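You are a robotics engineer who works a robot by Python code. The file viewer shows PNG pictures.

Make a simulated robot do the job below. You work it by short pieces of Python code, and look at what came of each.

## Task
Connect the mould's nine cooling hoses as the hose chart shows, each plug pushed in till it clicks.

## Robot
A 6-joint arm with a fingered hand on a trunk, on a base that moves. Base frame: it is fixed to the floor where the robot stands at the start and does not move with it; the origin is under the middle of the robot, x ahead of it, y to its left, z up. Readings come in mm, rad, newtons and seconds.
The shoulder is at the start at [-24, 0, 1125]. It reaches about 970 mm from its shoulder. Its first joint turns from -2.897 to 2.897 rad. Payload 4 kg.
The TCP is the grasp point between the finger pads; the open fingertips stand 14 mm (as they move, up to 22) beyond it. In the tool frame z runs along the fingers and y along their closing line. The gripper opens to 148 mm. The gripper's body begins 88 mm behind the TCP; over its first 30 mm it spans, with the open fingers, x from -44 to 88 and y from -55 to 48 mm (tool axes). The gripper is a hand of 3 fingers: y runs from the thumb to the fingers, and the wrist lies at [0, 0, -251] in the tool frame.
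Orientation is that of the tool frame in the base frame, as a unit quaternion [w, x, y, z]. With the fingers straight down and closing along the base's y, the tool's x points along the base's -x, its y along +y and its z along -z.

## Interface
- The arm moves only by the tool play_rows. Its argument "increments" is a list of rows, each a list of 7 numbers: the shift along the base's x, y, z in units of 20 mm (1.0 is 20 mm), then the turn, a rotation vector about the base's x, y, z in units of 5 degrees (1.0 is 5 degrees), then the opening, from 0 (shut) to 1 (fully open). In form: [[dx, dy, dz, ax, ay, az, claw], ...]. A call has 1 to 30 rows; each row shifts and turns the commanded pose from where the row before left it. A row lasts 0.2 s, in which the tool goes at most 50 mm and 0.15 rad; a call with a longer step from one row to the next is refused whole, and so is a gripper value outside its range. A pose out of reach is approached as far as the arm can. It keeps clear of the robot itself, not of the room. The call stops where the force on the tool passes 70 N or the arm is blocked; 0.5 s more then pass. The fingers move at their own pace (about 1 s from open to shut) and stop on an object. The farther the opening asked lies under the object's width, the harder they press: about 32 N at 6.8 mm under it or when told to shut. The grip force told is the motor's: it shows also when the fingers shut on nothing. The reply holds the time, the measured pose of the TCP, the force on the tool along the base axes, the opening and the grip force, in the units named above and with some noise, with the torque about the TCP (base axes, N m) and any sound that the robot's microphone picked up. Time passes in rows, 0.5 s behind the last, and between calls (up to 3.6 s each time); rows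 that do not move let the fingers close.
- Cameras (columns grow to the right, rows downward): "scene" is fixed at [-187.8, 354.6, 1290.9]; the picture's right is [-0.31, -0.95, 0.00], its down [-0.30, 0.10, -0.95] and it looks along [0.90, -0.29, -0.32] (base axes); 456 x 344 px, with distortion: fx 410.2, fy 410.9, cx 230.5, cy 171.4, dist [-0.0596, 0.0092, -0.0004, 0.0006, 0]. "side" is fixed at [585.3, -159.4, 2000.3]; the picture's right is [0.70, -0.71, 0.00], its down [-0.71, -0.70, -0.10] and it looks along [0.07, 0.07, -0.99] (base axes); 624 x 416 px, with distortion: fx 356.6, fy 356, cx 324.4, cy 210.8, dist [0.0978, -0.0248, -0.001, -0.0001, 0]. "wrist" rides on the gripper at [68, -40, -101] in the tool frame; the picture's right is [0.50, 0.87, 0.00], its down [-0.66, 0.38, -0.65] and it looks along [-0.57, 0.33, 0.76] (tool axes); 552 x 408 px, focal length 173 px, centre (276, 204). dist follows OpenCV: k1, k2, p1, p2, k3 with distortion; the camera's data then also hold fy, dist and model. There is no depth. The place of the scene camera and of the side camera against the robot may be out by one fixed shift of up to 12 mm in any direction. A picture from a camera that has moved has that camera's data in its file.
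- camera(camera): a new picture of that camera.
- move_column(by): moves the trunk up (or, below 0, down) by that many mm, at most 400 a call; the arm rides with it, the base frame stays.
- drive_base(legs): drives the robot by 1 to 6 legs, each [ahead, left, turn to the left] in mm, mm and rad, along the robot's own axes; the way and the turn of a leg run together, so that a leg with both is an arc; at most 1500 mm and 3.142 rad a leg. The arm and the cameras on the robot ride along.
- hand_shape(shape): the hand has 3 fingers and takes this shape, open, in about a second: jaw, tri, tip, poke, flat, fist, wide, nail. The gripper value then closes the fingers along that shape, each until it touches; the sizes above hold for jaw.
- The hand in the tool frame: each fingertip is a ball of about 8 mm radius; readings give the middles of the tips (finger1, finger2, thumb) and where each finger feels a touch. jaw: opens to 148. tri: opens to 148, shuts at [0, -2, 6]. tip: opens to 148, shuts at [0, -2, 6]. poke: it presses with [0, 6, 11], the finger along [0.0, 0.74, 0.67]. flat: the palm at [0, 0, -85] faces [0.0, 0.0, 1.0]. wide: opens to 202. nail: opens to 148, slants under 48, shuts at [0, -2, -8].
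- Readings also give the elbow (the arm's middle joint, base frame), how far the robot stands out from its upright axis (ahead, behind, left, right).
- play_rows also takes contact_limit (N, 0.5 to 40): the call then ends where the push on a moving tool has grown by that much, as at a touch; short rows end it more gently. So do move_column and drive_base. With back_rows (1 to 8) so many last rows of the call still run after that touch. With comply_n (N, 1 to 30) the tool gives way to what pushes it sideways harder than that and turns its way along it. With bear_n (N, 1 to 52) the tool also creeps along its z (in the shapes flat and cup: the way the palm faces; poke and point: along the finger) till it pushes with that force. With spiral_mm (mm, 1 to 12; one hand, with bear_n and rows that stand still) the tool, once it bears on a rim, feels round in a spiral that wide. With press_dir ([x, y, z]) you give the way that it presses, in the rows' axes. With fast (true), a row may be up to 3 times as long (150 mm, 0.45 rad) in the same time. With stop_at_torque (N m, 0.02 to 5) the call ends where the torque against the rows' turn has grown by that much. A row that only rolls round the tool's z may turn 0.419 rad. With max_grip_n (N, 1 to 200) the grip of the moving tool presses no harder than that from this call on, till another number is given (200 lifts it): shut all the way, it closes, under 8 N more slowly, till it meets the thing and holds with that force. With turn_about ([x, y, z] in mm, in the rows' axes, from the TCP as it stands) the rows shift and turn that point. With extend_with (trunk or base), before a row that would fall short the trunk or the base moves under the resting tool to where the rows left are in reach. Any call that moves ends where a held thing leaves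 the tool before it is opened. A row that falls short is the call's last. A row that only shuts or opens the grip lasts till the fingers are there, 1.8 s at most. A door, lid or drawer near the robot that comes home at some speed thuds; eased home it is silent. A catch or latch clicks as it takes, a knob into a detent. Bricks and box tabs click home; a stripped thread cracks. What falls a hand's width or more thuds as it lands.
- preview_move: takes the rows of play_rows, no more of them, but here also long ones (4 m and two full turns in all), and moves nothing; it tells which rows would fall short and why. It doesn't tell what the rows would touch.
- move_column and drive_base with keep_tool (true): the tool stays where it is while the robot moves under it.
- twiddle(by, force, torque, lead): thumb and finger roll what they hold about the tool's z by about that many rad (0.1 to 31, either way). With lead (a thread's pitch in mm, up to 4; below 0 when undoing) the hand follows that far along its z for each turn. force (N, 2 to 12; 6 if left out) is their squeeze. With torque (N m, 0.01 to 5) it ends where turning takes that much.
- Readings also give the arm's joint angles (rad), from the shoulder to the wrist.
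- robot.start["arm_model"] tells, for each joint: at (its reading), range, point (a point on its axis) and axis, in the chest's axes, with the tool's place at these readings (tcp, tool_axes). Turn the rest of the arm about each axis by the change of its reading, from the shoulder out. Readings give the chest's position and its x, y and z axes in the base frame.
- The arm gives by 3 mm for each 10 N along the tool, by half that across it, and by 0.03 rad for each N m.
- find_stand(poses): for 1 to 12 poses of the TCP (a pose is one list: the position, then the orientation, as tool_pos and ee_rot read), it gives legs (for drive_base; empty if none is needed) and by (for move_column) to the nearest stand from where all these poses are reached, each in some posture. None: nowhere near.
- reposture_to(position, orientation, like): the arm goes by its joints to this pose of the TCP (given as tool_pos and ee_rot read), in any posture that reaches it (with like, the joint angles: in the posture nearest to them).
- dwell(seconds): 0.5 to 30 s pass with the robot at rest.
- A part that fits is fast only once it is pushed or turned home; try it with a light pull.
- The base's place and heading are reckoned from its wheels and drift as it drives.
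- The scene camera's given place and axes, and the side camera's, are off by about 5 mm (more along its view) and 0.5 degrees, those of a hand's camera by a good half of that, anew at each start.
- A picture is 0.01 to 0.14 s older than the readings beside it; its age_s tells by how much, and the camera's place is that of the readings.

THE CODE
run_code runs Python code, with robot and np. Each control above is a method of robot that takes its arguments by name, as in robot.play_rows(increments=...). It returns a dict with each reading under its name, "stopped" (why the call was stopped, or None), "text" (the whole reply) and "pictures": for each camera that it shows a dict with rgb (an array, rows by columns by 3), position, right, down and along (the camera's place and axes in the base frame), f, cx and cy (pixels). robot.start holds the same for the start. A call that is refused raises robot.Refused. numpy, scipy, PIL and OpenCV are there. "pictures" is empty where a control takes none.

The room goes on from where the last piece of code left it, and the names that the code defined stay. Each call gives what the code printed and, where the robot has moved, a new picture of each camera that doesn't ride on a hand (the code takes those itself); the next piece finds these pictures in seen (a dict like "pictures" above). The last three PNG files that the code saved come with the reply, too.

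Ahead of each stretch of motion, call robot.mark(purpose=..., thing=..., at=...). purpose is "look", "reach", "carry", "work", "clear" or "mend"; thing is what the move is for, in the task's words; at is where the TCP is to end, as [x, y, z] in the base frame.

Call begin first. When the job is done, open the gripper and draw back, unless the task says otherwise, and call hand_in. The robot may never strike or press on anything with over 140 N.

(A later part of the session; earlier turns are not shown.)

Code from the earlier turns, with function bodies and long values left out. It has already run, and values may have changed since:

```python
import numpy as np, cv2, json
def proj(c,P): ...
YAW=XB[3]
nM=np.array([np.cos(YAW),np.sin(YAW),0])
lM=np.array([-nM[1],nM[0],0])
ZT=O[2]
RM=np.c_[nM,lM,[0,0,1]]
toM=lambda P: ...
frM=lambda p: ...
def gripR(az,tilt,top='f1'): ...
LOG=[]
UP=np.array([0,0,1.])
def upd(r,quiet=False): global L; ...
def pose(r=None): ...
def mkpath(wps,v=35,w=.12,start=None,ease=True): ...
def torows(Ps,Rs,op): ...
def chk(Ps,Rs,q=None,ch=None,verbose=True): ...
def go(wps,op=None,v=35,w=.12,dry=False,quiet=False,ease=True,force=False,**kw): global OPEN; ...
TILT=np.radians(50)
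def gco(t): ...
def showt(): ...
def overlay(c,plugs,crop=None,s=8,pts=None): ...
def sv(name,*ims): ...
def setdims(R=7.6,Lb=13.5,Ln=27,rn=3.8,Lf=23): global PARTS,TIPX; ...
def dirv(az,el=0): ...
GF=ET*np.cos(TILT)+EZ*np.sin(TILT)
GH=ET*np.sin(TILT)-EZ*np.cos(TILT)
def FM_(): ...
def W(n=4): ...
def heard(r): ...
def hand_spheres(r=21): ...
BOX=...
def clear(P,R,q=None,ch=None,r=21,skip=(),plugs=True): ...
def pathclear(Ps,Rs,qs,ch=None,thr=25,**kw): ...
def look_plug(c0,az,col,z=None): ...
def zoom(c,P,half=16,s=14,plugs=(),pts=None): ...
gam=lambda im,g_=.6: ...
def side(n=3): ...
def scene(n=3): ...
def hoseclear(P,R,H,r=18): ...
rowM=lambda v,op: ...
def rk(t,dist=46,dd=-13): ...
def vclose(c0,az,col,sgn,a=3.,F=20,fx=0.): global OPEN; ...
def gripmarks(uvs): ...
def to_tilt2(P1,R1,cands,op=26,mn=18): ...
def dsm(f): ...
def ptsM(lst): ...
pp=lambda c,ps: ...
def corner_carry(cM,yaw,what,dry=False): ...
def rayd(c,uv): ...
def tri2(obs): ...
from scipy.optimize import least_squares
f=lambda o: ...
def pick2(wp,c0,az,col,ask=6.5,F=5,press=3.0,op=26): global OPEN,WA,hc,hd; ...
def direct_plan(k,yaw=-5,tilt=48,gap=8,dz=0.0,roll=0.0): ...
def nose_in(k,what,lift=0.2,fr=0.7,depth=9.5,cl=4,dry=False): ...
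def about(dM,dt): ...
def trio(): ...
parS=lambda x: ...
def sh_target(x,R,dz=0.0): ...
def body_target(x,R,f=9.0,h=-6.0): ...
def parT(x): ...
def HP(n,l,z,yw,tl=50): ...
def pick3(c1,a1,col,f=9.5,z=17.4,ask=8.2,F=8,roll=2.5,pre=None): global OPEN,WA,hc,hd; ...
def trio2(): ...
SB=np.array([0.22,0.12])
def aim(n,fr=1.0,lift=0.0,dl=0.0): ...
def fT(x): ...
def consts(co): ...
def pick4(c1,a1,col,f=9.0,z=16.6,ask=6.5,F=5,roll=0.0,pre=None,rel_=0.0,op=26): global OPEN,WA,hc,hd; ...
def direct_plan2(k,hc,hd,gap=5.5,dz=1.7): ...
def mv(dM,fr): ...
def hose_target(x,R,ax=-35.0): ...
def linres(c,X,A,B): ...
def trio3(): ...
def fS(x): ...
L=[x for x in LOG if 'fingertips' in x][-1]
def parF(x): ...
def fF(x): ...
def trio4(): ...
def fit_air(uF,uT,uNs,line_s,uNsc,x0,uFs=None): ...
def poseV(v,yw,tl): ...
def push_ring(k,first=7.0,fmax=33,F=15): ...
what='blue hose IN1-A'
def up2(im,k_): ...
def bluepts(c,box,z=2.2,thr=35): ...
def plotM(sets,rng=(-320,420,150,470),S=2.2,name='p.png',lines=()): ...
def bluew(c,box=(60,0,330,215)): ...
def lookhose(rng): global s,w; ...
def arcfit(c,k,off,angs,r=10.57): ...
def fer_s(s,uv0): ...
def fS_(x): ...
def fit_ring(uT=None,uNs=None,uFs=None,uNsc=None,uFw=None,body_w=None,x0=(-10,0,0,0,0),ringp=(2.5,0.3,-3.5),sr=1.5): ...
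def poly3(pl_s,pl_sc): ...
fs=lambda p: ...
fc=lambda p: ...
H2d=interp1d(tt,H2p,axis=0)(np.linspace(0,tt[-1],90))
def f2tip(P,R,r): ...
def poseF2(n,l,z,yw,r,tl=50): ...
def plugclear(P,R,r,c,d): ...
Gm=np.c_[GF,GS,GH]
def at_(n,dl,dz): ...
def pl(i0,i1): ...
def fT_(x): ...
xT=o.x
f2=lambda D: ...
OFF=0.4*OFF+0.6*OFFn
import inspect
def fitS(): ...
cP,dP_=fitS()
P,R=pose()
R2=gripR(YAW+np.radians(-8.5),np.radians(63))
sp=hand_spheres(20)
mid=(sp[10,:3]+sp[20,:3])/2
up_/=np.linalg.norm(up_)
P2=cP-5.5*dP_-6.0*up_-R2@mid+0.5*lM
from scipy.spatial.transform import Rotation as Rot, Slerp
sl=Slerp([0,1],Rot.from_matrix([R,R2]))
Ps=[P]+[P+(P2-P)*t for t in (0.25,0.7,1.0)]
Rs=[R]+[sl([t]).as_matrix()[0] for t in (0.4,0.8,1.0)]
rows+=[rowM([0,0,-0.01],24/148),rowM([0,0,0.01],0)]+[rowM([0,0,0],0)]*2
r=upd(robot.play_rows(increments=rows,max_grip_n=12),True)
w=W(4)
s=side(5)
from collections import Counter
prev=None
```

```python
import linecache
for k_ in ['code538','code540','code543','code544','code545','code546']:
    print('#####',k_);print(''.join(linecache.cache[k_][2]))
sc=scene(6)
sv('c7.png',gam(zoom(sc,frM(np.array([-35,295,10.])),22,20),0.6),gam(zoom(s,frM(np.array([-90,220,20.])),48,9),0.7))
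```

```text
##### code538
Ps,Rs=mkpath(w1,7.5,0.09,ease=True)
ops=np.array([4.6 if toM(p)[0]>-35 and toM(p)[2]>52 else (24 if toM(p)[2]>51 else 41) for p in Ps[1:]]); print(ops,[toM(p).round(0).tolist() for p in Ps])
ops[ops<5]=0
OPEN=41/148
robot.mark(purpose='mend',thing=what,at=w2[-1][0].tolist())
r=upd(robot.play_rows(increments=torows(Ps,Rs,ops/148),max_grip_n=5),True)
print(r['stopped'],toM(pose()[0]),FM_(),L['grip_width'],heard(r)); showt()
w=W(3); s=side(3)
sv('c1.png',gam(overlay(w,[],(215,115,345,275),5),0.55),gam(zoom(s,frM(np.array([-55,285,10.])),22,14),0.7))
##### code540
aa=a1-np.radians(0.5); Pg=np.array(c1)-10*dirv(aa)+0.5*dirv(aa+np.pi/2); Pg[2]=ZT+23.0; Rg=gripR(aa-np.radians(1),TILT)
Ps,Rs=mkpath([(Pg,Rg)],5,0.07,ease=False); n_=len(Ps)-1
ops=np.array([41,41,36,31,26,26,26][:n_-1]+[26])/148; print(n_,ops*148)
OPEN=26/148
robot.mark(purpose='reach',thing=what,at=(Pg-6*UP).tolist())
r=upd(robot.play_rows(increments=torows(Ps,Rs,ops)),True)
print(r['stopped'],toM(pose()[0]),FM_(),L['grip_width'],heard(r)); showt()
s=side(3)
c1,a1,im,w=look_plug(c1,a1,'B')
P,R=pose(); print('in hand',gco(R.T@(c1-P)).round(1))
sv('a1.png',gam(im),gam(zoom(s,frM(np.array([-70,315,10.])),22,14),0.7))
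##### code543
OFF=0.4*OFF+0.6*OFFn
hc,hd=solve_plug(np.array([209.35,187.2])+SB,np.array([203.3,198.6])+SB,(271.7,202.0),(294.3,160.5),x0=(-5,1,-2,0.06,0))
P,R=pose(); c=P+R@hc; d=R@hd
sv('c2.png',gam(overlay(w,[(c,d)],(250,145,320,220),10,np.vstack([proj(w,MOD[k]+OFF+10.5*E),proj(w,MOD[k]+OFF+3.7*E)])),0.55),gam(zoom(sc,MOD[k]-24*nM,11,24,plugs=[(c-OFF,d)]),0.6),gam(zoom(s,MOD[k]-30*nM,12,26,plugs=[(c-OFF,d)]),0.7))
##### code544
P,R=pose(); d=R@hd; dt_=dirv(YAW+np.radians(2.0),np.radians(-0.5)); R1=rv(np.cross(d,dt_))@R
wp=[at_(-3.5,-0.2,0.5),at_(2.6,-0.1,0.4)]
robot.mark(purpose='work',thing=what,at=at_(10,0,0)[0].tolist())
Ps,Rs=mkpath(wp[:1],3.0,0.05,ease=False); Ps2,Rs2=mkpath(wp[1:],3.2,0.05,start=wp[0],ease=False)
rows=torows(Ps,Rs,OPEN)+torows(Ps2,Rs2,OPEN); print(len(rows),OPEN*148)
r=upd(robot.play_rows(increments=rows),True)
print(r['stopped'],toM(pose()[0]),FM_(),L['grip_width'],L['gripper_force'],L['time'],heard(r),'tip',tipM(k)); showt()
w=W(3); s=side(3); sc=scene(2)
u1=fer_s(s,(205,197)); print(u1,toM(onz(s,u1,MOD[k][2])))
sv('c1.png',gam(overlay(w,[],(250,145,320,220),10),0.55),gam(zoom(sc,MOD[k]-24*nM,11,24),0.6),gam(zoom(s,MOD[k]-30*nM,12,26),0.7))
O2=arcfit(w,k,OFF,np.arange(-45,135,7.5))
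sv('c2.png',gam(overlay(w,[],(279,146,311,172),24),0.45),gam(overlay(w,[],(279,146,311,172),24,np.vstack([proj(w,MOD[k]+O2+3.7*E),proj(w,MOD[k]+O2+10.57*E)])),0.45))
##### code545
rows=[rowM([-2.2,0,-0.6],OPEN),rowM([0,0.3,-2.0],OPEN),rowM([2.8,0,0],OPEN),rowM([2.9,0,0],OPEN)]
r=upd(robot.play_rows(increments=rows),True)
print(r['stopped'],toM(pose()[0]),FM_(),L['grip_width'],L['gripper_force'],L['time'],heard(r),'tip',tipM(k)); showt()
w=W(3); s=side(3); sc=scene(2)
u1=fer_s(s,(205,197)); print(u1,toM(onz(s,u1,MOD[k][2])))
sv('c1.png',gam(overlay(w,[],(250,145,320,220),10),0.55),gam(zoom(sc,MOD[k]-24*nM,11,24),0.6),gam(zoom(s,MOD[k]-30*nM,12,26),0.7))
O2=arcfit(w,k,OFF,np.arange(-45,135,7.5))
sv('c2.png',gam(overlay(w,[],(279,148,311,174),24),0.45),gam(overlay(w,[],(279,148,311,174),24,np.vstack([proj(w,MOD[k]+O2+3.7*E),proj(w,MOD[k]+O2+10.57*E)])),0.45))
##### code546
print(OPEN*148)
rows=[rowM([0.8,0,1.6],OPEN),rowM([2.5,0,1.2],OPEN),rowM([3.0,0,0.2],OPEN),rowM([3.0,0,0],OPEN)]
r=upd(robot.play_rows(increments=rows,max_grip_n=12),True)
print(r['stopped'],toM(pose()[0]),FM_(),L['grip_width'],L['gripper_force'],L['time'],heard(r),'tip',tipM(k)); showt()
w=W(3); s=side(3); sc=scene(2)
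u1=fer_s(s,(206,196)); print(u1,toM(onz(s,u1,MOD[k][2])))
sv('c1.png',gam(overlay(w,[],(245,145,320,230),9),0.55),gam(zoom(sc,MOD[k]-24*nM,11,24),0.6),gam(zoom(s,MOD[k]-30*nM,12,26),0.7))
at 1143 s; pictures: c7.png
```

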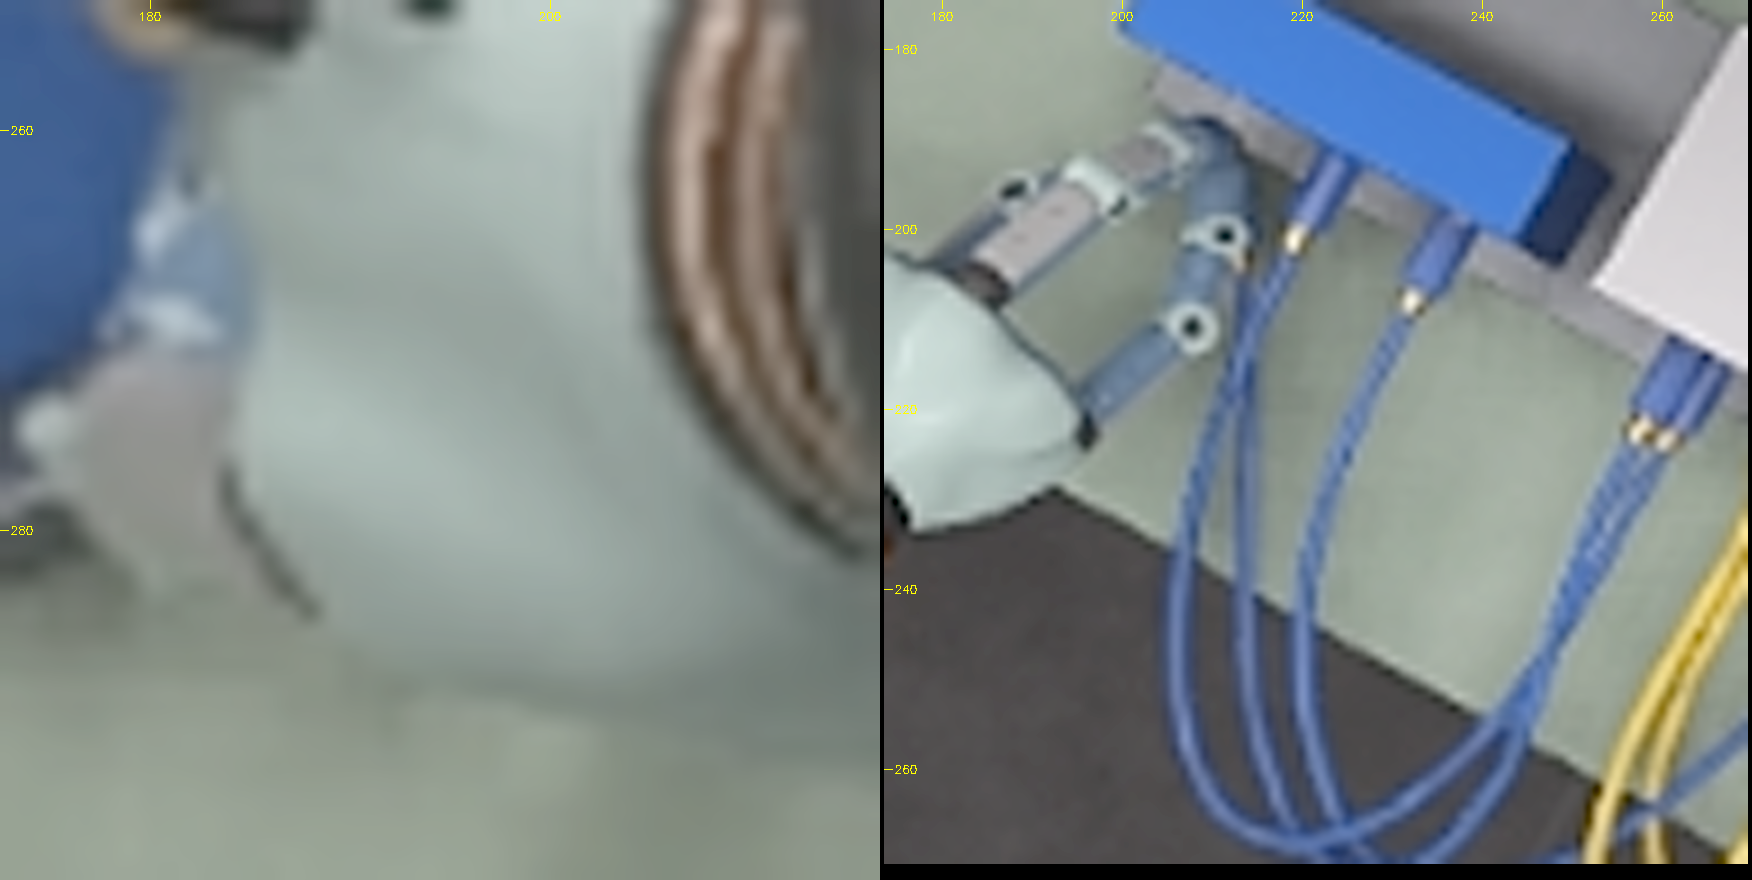

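```python
print('previous',xT[:3].round(1),np.degrees(xT[3:]).round(1))
sv('c8.png',gam(overlay(w,[],(235,200,285,270),12),0.55),gam(overlay(s,[],(203,193,223,223),28),0.7))
def fT_(x):
    c=frM(x[:3]); d=dirv(YAW+x[3],x[4]); r_=list((proj(w,c-18.5*d)[0]-(257.0,229.6))/0.6)+[linres(w,c+a_*d,(257.0,229.6),(256.3,214))/0.6 for a_ in (-5,-45)]
    r_+=list((proj(s,c-OFF-18*d)[0]-np.array((212.8,203.4))-SB)/0.45)
    r_+=[(x[2]-14*np.sin(x[4])-9.5)/1.5,(x[4]-0.08)/0.06]
    return r_
o=least_squares(fT_,[-38,291,13,0.6,0.03]); xT=o.x; print(xT[:3].round(1),np.degrees(xT[3:]).round(1),o.fun.round(1))
cT=frM(xT[:3]); dT=dirv(YAW+xT[3],xT[4]); print('tip',toM(cT+TIPX*dT),'ferrule',toM(cT-18*dT))
sv('c9.png',gam(overlay(w,[(cT,dT)],(225,170,305,270),8),0.55),gam(overlay(s,[(cT-OFF,dT)],(195,183,230,223),20),0.7))
```

```text
previous [-39.2 291.9  13.6] [36.9  2.1]
[-40.4 293.   13. ] [37.7  3.6] [-0.2  0.  -0.3 -0.1  1.3 -0.1  1.7 -0.3]
tip [-18.73 309.81  14.74] ferrule [-54.66 282.04  11.87]
at 1143 s; pictures: c8.png, c9.png
```

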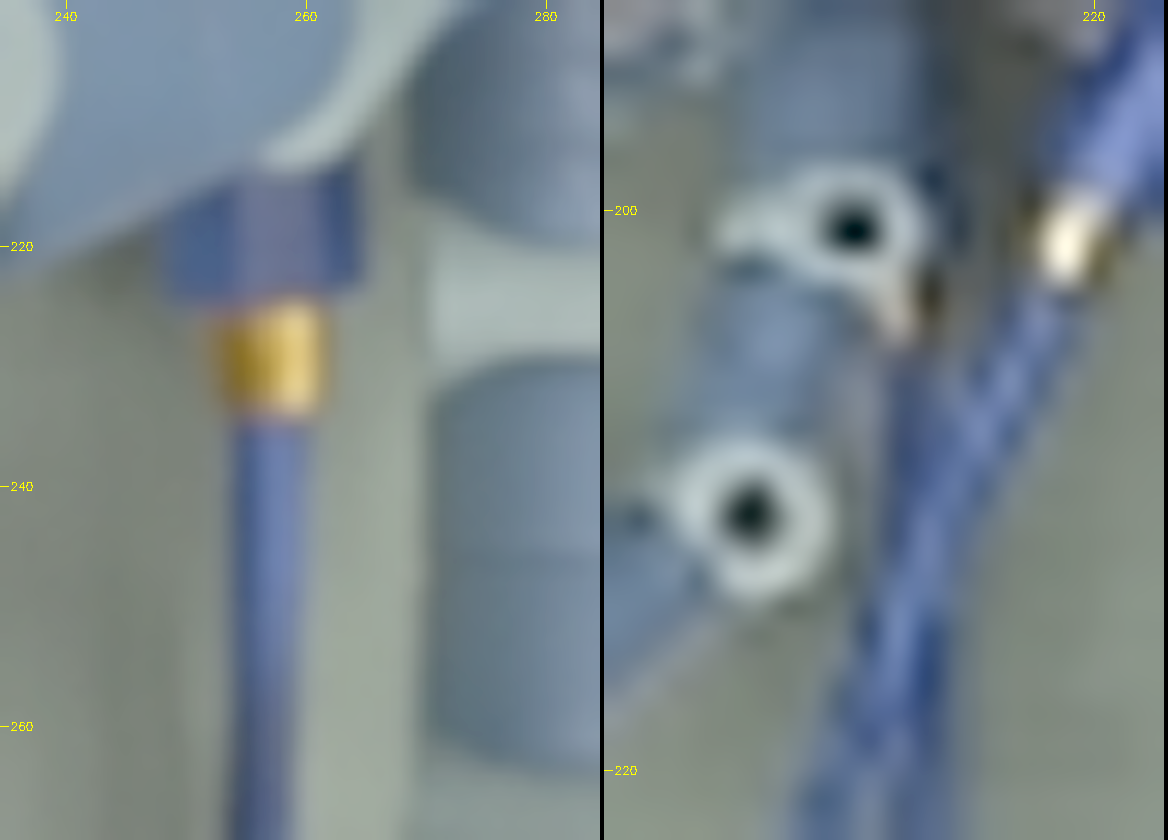

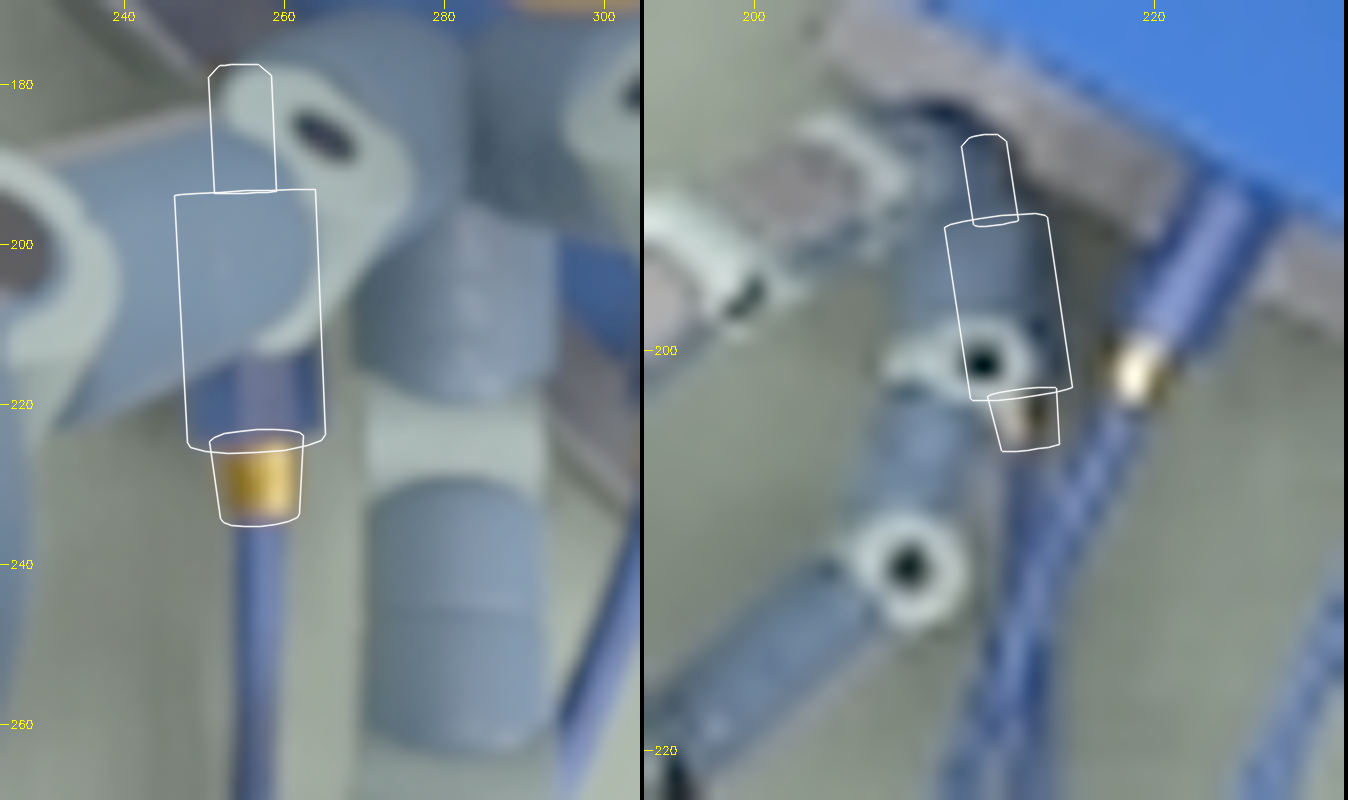

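```python
aT=xT[3]; dTh=dirv(YAW+aT); lT=dirv(YAW+aT+np.pi/2)
t0=toM(cT-22.5*dTh-13.5*lT); print('finger2 start',t0)
Pa,Ra=poseF2(t0[0],t0[1],25.6,-20,29,52.5); print(toM(Pa))
w1=[(Pa+RM@np.array([-2,3,15.]),gripR(YAW+np.radians(-17),np.radians(55))),(Pa+RM@np.array([-1,0,7.]),Ra),(Pa,Ra)]
u=np.array([-np.sin(np.radians(30)),np.cos(np.radians(30))])
f2=lambda D: t0[:2]+D*u
w2=[poseF2(*f2(14),25.2,-10,29,51),poseF2(*f2(29),24.8,4,29,50),poseF2(*f2(42),24.6,20,29,50),poseF2(-69,315,24.4,34,29,50)]
Ps,Rs=mkpath(w1+w2,7.5,0.09,ease=True);print(chk(Ps,Rs)[0])
ops=np.array([0 if i<1 else (14 if i<2 else (28 if i<3 else 41)) for i in range(len(Ps)-1)])
for p,r_,o_ in list(zip(Ps[1:],Rs[1:],ops)):
    rr=8+0.5*o_; cl=clear(p-OFF*np.array([1,1,0]),r_,r=rr); print(toM(p).round(0),o_,{k_:(round(float(v_[0]),1),v_[1]) for k_,v_ in cl.items() if v_[0]<8},[float(x) for x in hoseclear(p,r_,H2d,rr)[:2]],[(float(a),b) for a,b in plugclear(p,r_,rr,cT,dT)])
```

```text
finger2 start [-49.99 268.58  13.01]
[-37.58 290.79  25.6 ]
rows 18 ikerr 0.0000 margin 0.28 maxstep 0.13 minJ6 0.80 qend [ 0.12  0.77  2.24 -0.59 -0.82  1.1 ]
True
[-36. 301.  46.] 0 {} [-2.3, 16.0] [(15.0, 20), (9.8, 13), (12.6, 13), (16.8, 13)]
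[-38. 298.  45.] 14 {} [-1.7, 15.0] [(11.7, 20), (7.3, 12), (9.5, 13), (12.1, 13)]
[-39. 294.  41.] 28 {} [-4.1, 15.0] [(8.0, 20), (3.9, 10), (6.0, 11), (7.8, 13)]
[-39. 291.  36.] 41 {'blue': (5.8, 3)} [-6.0, 15.0] [(4.4, 20), (1.8, 20), (2.7, 10), (1.9, 13)]
[-38. 291.  29.] 41 {'blue': (4.2, 3), 'plate': (6.4, 20), 'table': (5.9, 11)} [-4.5, 16.0] [(1.6, 20), (-0.3, 20), (0.5, 11), (-3.1, 13)]
[-39. 293.  25.] 41 {'blue': (4.4, 3), 'plate': (7.2, 20), 'table': (2.6, 21)} [-4.8, 16.0] [(4.9, 20), (0.9, 10), (-0.9, 11), (-4.8, 13)]
[-43. 298.  25.] 41 {'blue': (8.0, 3), 'table': (2.5, 21)} [-2.9, 16.0] [(13.0, 20), (-1.1, 10), (-6.3, 10), (-8.7, 13)]
[-48. 304.  25.] 41 {'table': (2.5, 21)} [-0.5, 16.0] [(18.2, 0), (-1.6, 10), (-8.0, 10), (-9.3, 12)]
[-52. 309.  25.] 41 {'table': (2.5, 21)} [0.6, 16.0] [(17.9, 0), (-2.3, 10), (-7.5, 10), (-5.8, 12)]
[-57. 314.  25.] 41 {'table': (2.4, 21)} [1.7, 16.0] [(19.9, 0), (-2.2, 10), (-2.6, 11), (-2.3, 13)]
[-61. 319.  25.] 41 {'table': (2.3, 21)} [2.5, 16.0] [(23.5, 0), (1.0, 10), (1.2, 11), (0.7, 13)]
[-66. 323.  25.] 41 {'table': (2.2, 11)} [2.7, 16.0] [(28.1, 10), (4.9, 10), (5.0, 11), (3.3, 13)]
[-71. 326.  25.] 41 {'table': (2.2, 11)} [3.0, 16.0] [(30.1, 10), (9.0, 10), (7.9, 12), (5.8, 13)]
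[-74. 329.  25.] 41 {'table': (2.1, 11)} [3.2, 16.0] [(31.4, 10), (11.2, 11), (9.6, 12), (7.6, 13)]
[-77. 332.  25.] 41 {'table': (2.1, 11)} [3.6, 16.0] [(31.7, 10), (12.1, 12), (9.5, 13), (8.7, 13)]
[-78. 335.  24.] 41 {'table': (2.0, 11)} [4.5, 16.0] [(31.8, 10), (11.5, 12), (8.7, 13), (9.6, 13)]
[-79. 337.  24.] 41 {'table': (1.9, 11)} [5.4, 16.0] [(31.6, 10), (10.0, 13), (8.1, 13), (10.2, 13)]
[-79. 338.  24.] 41 {'table': (1.9, 11)} [6.0, 16.0] [(31.0, 11), (8.9, 13), (7.9, 13), (10.3, 13)]
at 1143 s; pictures: none, as the robot has not moved
```

```python
Pa,Ra=poseF2(t0[0]+0.3,t0[1]-0.3,25.6,-21,29,52.5)
w1=[(Pa+RM@np.array([-2,4,17.]),gripR(YAW+np.radians(-18),np.radians(54))),(Pa+RM@np.array([-1,0,7.]),Ra),(Pa,Ra)]
Ps,Rs=mkpath(w1,7.5,0.09,ease=True)
ops=np.array([0,14,28]+[41]*20)[:len(Ps)-1]; print(ops,[toM(p).round(0).tolist() for p in Ps])
Ps2,Rs2=mkpath(w2,7.5,0.09,start=(Pa,Ra),ease=True)
OPEN=41/148
rows=torows(Ps,Rs,ops/148)+torows(Ps2,Rs2,OPEN);print(len(rows))
robot.mark(purpose='mend',thing=what,at=w2[-1][0].tolist())
r=upd(robot.play_rows(increments=rows,max_grip_n=5),True)
print(r['stopped'],toM(pose()[0]),FM_(),L['grip_width'],heard(r)); showt()
s=side(4); sc=scene(3)
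c1,a1,im,w=look_plug(frM(np.array([-72,336,7.6])),YAW+np.radians(57),'B')
P,R=pose(); t2=P+R@np.array(L['fingertips'][1]); d_=dirv(a1); lft=dirv(a1+np.pi/2)
print('finger2',toM(t2),'axial',(t2-c1)@d_,'lat',(t2-c1)@lft)
sv('a1.png',gam(im),gam(zoom(s,frM(np.array([-65,320,10.])),22,14),0.7))
```

```text
[ 0 14 28 41 41 41 41] [[-35.0, 303.0, 47.0], [-36.0, 302.0, 46.0], [-37.0, 299.0, 46.0], [-38.0, 296.0, 44.0], [-39.0, 293.0, 40.0], [-38.0, 290.0, 34.0], [-37.0, 290.0, 28.0], [-37.0, 290.0, 26.0]]
20
None [-78.32 338.58  23.93] [ 1.24 -0.38  1.5 ] 42.5 []
tips(f,s,h) [[22.2, -0.2, 17.4], [-3.1, 25.5, -14.9], [-3.8, -24.2, -14.3]] touch [None, None, [-1.9, -23.3, -25.0]]
wrist fit M [-73.04 335.58   7.6 ] dir 58.4 moved [-1.  -0.4  0. ] err 0.120 dP [-0.38 -1.16  1.86]
finger2 [-66.7  315.61   9.03] axial -13.675596708697448 lat -15.871134631933257
at 1148 s; pictures: scene, side, a1.png
```

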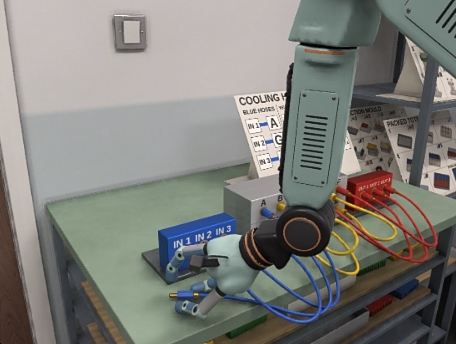

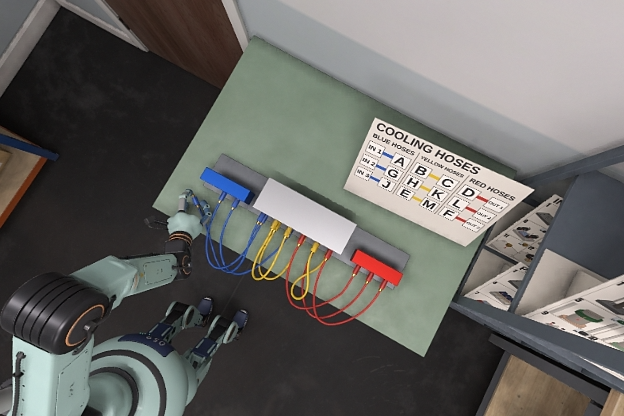

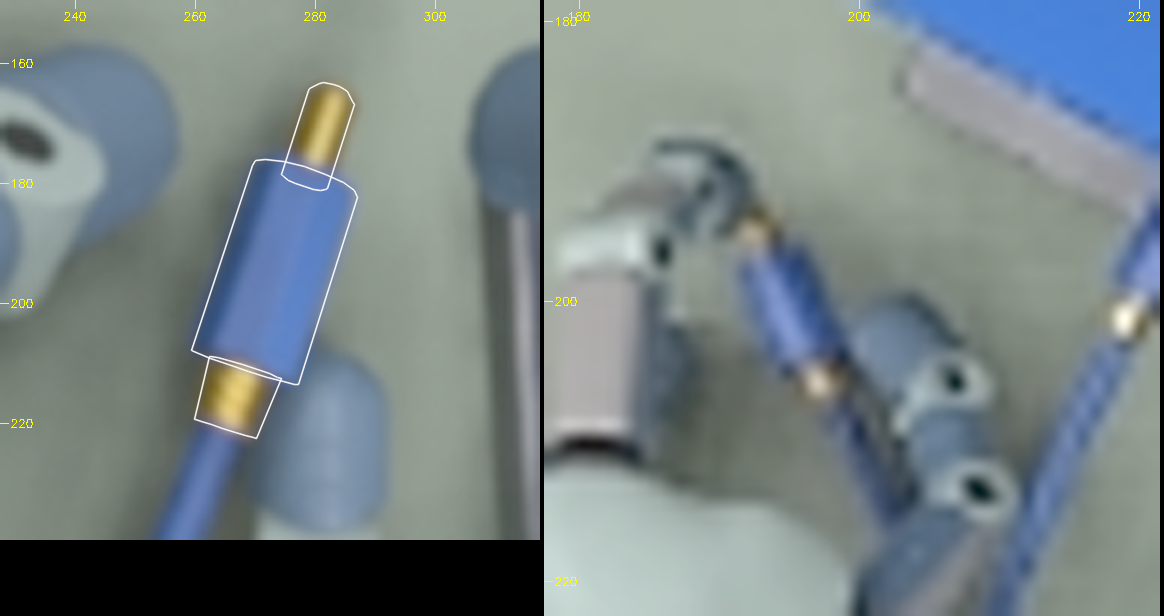

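```python
aa=a1-np.radians(0.5); Pg=np.array(c1)-10*dirv(aa)+0.5*dirv(aa+np.pi/2); Pg[2]=ZT+23.0; Rg=gripR(aa-np.radians(1),TILT)
Ps,Rs=mkpath([(Pg,Rg)],5,0.07,ease=False); n_=len(Ps)-1
ops=np.array([41,41,36,31,26,26,26][:n_-1]+[26])/148; print(n_,ops*148)
OPEN=26/148
robot.mark(purpose='reach',thing=what,at=(Pg-6*UP).tolist())
r=upd(robot.play_rows(increments=torows(Ps,Rs,ops)),True)
print(r['stopped'],toM(pose()[0]),FM_(),L['grip_width'],heard(r)); showt()
s=side(3)
c1,a1,im,w=look_plug(c1,a1,'B')
P,R=pose(); print('in hand',gco(R.T@(c1-P)).round(1))
sv('a1.png',gam(im),gam(zoom(s,frM(np.array([-70,315,10.])),22,14),0.7))
```

```text
6 [41. 41. 36. 31. 26. 26.]
None [-80.48 327.74  22.43] [-1.89  1.   -0.8 ] 26.7 []
tips(f,s,h) [[16.1, -1.3, 11.4], [-1.8, 15.4, -10.3], [-2.6, -18.0, -10.2]] touch []
wrist fit M [-79.03 332.72   7.6 ] dir 56.0 moved [-6.  -2.9  0. ] err 0.161 dP [ 2.01 -1.48  1.62]
in hand [  4.9  -1.5 -14.8]
at 1149 s; pictures: scene, side, a1.png
```

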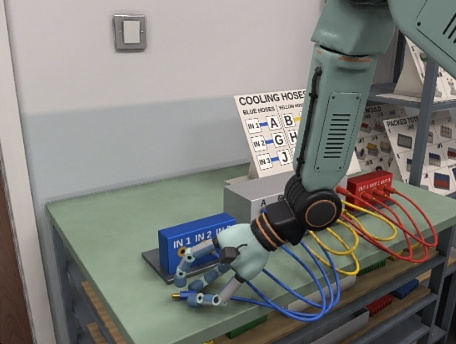

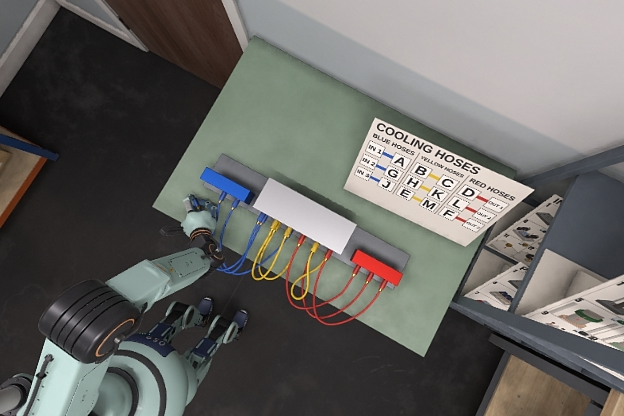

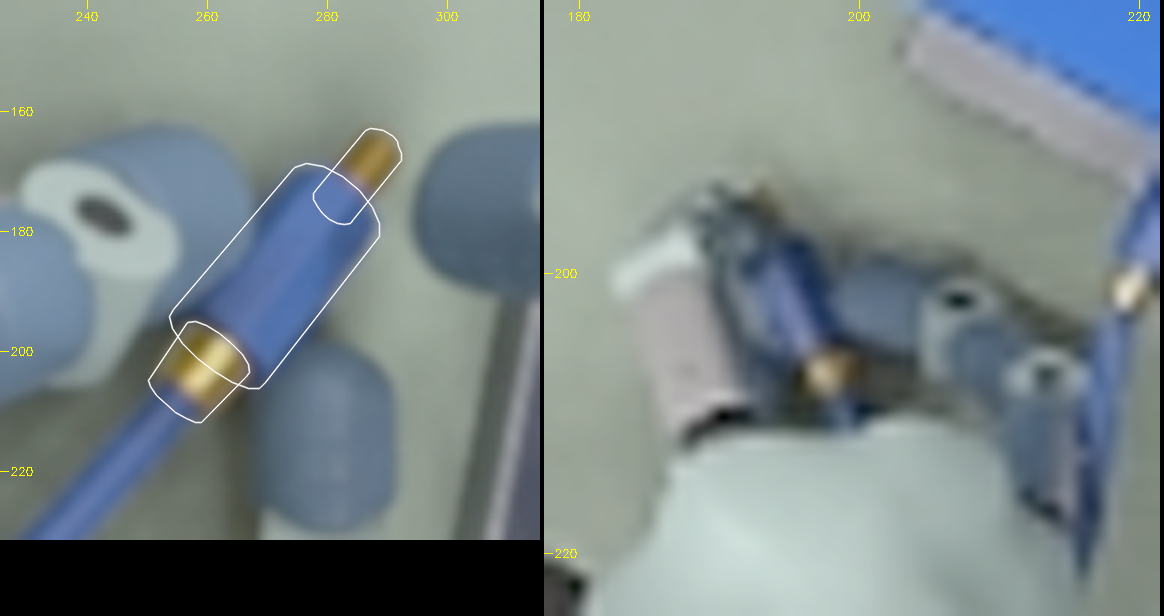

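```python
im=pick4(c1,a1,'B',f=8.0,rel_=-0.4,z=15.3)
w=WA
sv('a1.png',gam(im))
print(toM(pose()[0]),L['time'])
```

```text
down [3.1 0.5 2.9] [-1.4  2.4 13.5]
tips(f,s,h) [[18.0, 0.2, 11.4], [-0.2, 19.1, -11.4], [-2.7, -15.6, -9.3]] touch [None, [-1.9, 22.2, -19.7], [2.2, -14.1, -19.7]]
grip 5.4 13.3 [-0.7  1.9  8.5] None tcp z 15.9
tips(f,s,h) [[10.2, -0.6, 5.8], [1.4, 17.1, -7.8], [-0.7, -10.5, -7.9]] touch [[15.3, 2.7, -0.2], [1.7, 11.2, -7.8], [2.1, -6.7, -13.4]]
in hand [ 9.46  2.32 -8.67] yaw,pitch [ 0.57 -1.02] tip [36.95  2.59 -9.16] alts [(0.172, -1.0)] res [-0.03 -2.05]
[-81.73 325.71  15.93] 1152.1
at 1152 s; pictures: scene, side, a1.png
```

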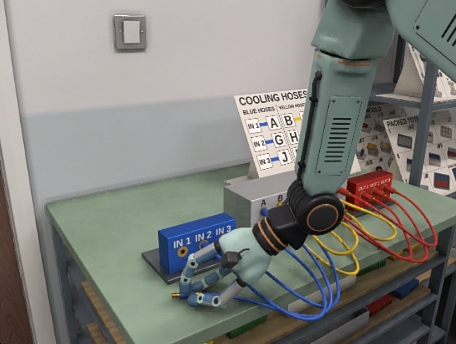

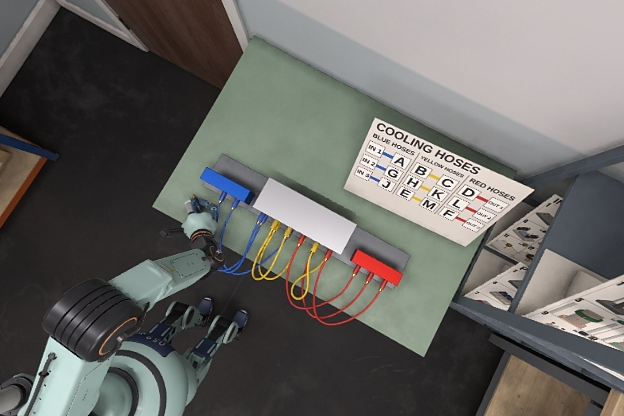

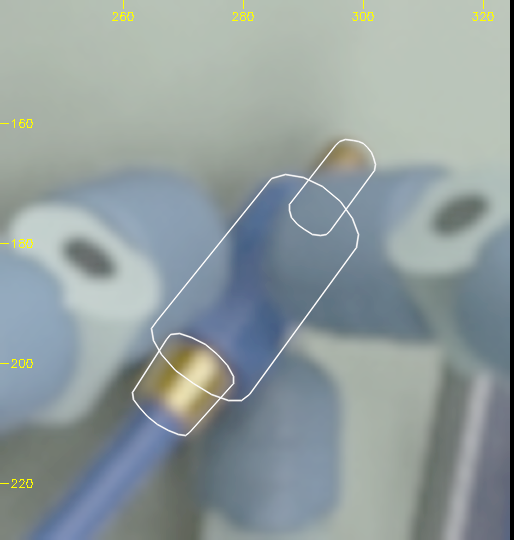

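```python
hd_p=Gm@np.array([0.992,-0.10,-0.07]); hd_p/=np.linalg.norm(hd_p); hc_p=Gm@np.array([8.8,0.8,-9.2])
wp=[HP(-81,328,23.5,49,50),HP(-73,330,31,27,50.5),HP(-62,318,47,9,51.5),HP(-55,308,80,3,55),HP(-47,304,102,1,56),HP(-33,303,107.5,0,55),HP(-17.5,303,106,0,54)]
Ps,Rs,qs=go(wp,v=15,w=0.145,ease=False,dry=True)
for p,r_ in zip(Ps,Rs):
    c=p+r_@hc_p;d=r_@hd_p
    print(toM(p).round(0),'tip',toM(c+TIPX*d).round(0),'front low',toM(c+14*d-7.5*UP).round(0),{k_:(round(float(v_[0]),1),v_[1]) for k_,v_ in clear(p-OFF,r_,r=14).items() if v_[0]<10},float(hoseclear(p,r_,H2d,14)[0]))
pathclear(Ps,Rs,qs,thr=40,r=14);
```

```text
rows 12 ikerr 0.0001 margin 0.26 maxstep 0.24 minJ6 0.68 qend [-0.06  0.6   2.19  0.29 -0.68  0.95]
[-82. 326.  16.] tip [-63. 357.   5.] front low [-70. 345.  -2.] {'table': (-2.6, 21)} -11.3
[-81. 328.  24.] tip [-58. 356.  13.] front low [-66. 346.   6.] {'table': (5.5, 21)} -7.8
[-79. 330.  27.] tip [-52. 355.  16.] front low [-62. 345.   9.] {'table': (8.4, 21)} -4.0
[-75. 330.  29.] tip [-46. 351.  18.] front low [-56. 343.  12.] {} -1.9
[-71. 329.  33.] tip [-39. 345.  22.] front low [-51. 339.  15.] {} 0.8
[-66. 323.  40.] tip [-32. 335.  29.] front low [-44. 330.  22.] {} 3.2
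[-61. 317.  49.] tip [-26. 324.  39.] front low [-39. 321.  32.] {} 8.9
[-59. 312.  63.] tip [-22. 318.  54.] front low [-35. 315.  46.] {} 15.9
[-56. 309.  77.] tip [-19. 313.  68.] front low [-33. 311.  61.] {} 23.9
[-52. 306.  91.] tip [-15. 310.  83.] front low [-29. 308.  75.] {} 32.6
[-46. 304. 103.] tip [ -9. 306.  96.] front low [-22. 305.  88.] {} 39.8
[-32. 303. 107.] tip [  5. 305. 100.] front low [ -9. 304.  92.] {} 41.6
[-17. 303. 106.] tip [ 19. 305.  97.] front low [  6. 304.  90.] {'blue': (9.8, 10)} 41.6
clear {'blue': (14.0, 'sph10', 'row12'), 'table': (-1.0, 'sph21', 'row0'), 'plugIN2': (25.3, 'sph16', 'row0')}
at 1152 s; pictures: none, as the robot has not moved
```

```python
robot.mark(purpose='carry',thing=what,at=wp[-1][0].tolist())
r=go(wp,v=14,w=0.145,ease=False,quiet=True)
print(r['stopped'],toM(pose()[0]),FM_(),L['grip_width'],L['gripper_force'],L['time'],heard(r)); showt()
w=W(2); s=side(2); sc=scene(2)
P,R=pose(); c=P+R@hc_p; d=R@hd_p
edge=np.array([frM([0,l_,82.5]) for l_ in np.arange(200,333,4.)]+[frM([n_,332,82.5]) for n_ in np.arange(0,39,4.)]+[frM([0,332,z_]) for z_ in np.arange(10,83,4.)]+[frM([38,l_,82.5]) for l_ in np.arange(200,333,4.)])
sv('c1.png',gam(overlay(w,[(c,d)],(215,110,345,260),6,proj(w,edge+OFF)),0.6),gam(zoom(s,frM([-10,303,90]),18,24,pts=proj(s,edge)),0.7))
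sv('c2.png',gam(zoom(sc,frM([-10,303,90]),24,18,pts=proj(sc,edge)),0.6))
```

```text
None [-16.64 302.25 105.63] [-0.75 -0.4  -0.1 ] 12.6 4.0 1155.1 []
tips(f,s,h) [[9.9, 0.0, 5.7], [0.9, 16.0, -8.6], [0.7, -10.9, -8.0]] touch [[13.8, 0.9, -2.0], [0.3, 10.3, -8.7], [0.7, -5.7, -9.6]]
at 1156 s; pictures: scene, side, c1.png, c2.png
```

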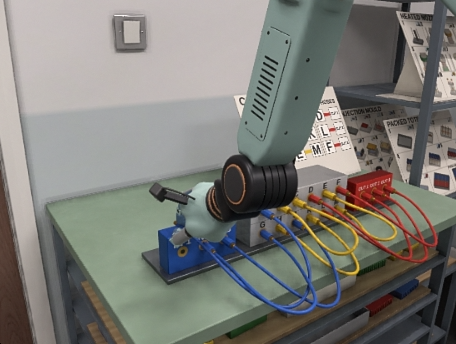

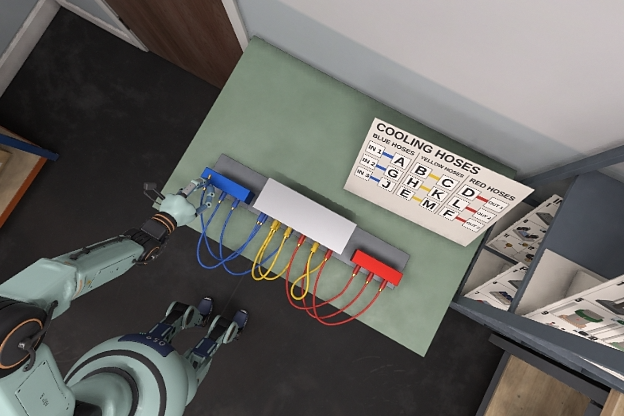

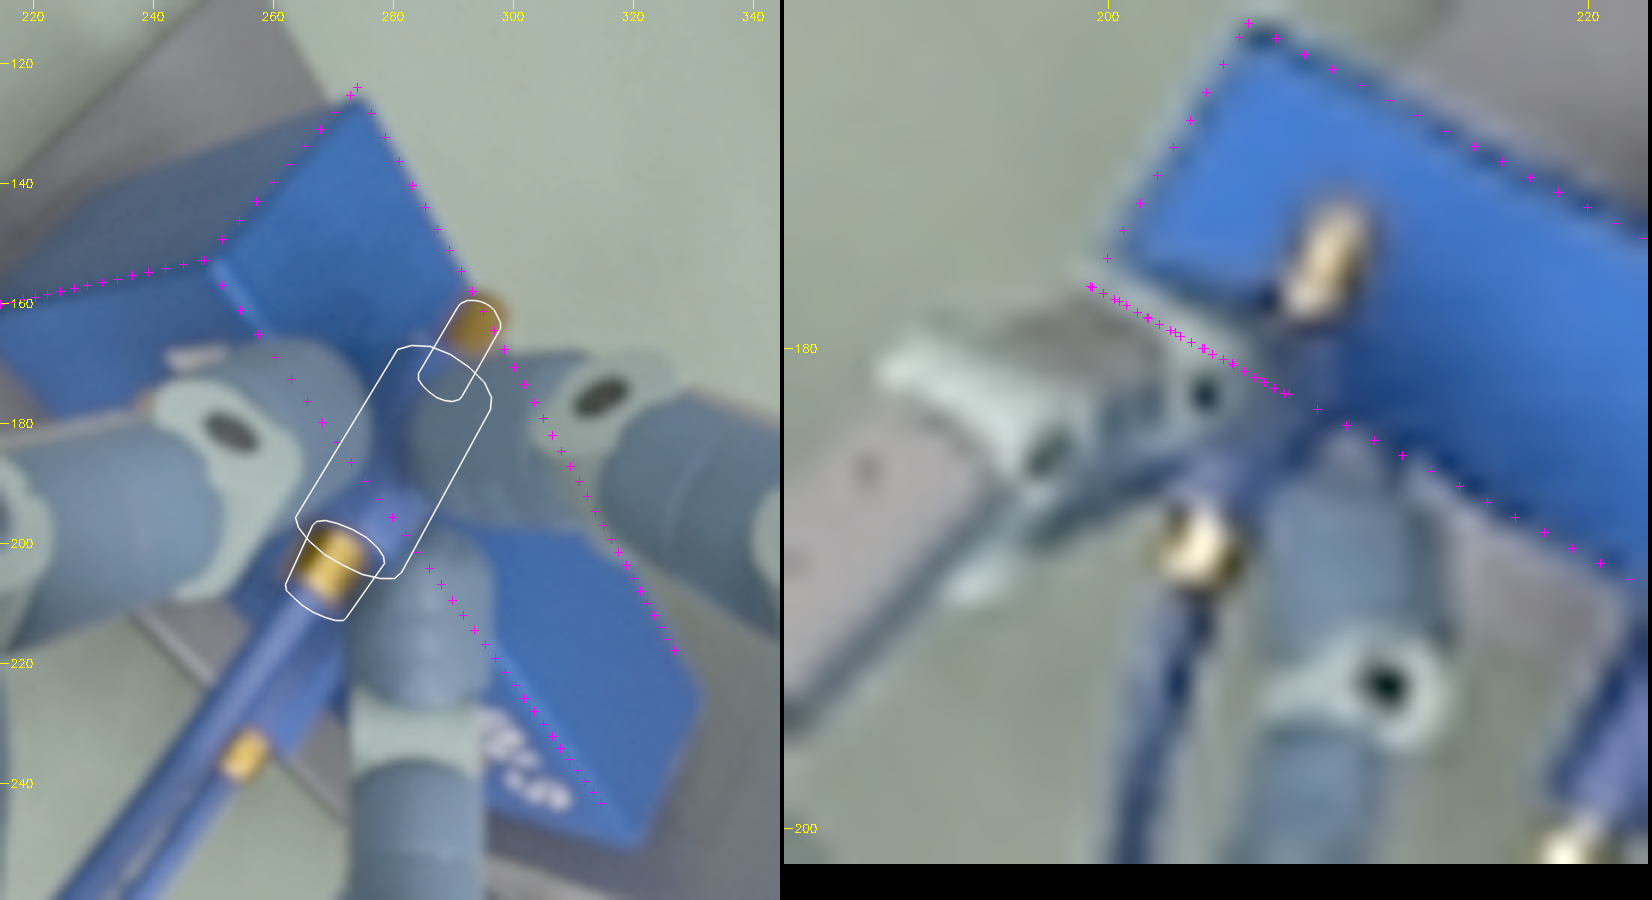

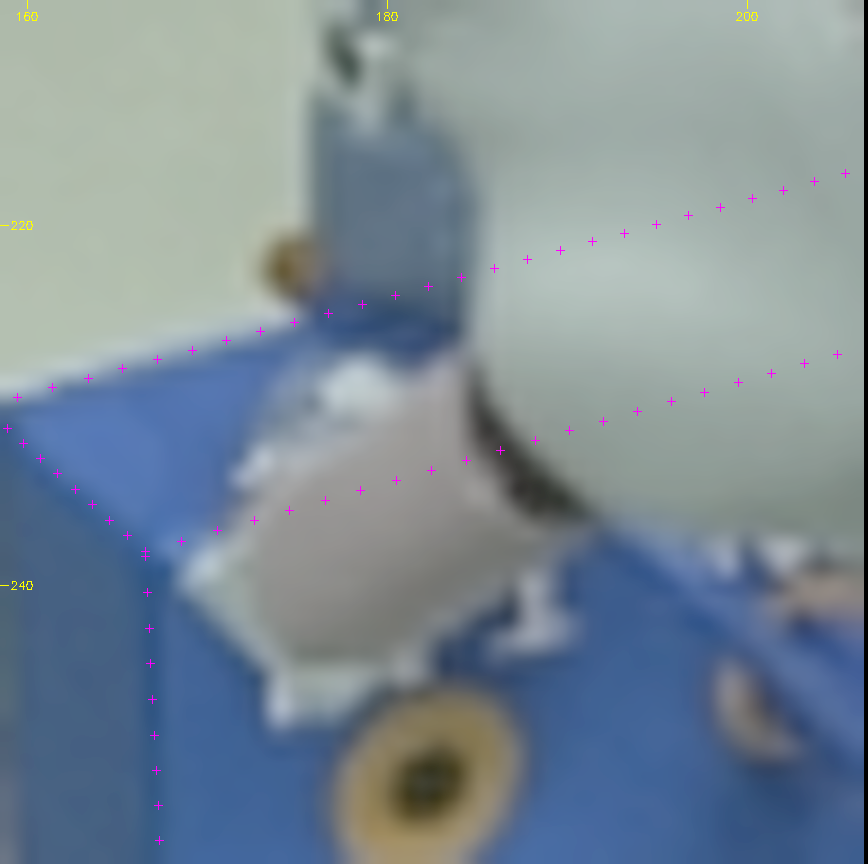

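```python
P,R=pose(); mid=Gm@np.array([0.8,0,-8.5]); m0=toM(P+R@mid); print('mid',m0)
def hp_mid(n,l,z,yw,tl,pt=mid):
    R_=gripR(YAW+np.radians(yw),np.radians(tl)); return frM(np.array([n,l,z]))-R_@pt,R_
wp=[hp_mid(-14.6,m0[1]-0.3,93.6,0,52.5),hp_mid(-14.2,m0[1]-0.8,91.8,0,48),hp_mid(-14.2,m0[1]-1.5,91.4,0,41)]
robot.mark(purpose='carry',thing=what,at=wp[-1][0].tolist())
r=go(wp,v=3.5,w=0.07,ease=False,quiet=True)
print(r['stopped'],toM(pose()[0]),FM_(),L['grip_width'],L['gripper_force'],L['time'],heard(r)); showt()
w=W(2); s=side(2); sc=scene(2)
P,R=pose(); print([toM(P+R@np.array(t)).round(1).tolist() for t in L['fingertips']])
c=P+R@mid+8*nM; d=nM
sv('c1.png',gam(overlay(w,[(c,d)],(235,130,325,240),8,proj(w,edge+OFF)),0.6),gam(zoom(s,frM([-10,303,90]),18,24,pts=proj(s,edge)),0.7))
sv('c2.png',gam(zoom(sc,frM([-10,303,90]),24,18,pts=proj(sc,edge)),0.6))
```

```text
mid [-15.22 302.24  97.21]
None [-14.52 302.02 103.03] [-0.29  0.4   8.9 ] 11.8 4.9 1156.7 []
tips(f,s,h) [[11.3, -1.9, 6.5], [0.7, 15.5, -7.4], [0.7, -10.9, -8.0]] touch [[16.4, 0.0, -0.5], [0.3, 9.9, -9.9], [0.8, -5.6, -10.0]]
[[-2.4, 304.0, 107.8], [-14.7, 286.6, 95.5], [-15.1, 313.0, 95.1]]
at 1157 s; pictures: scene, side, c1.png, c2.png
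```

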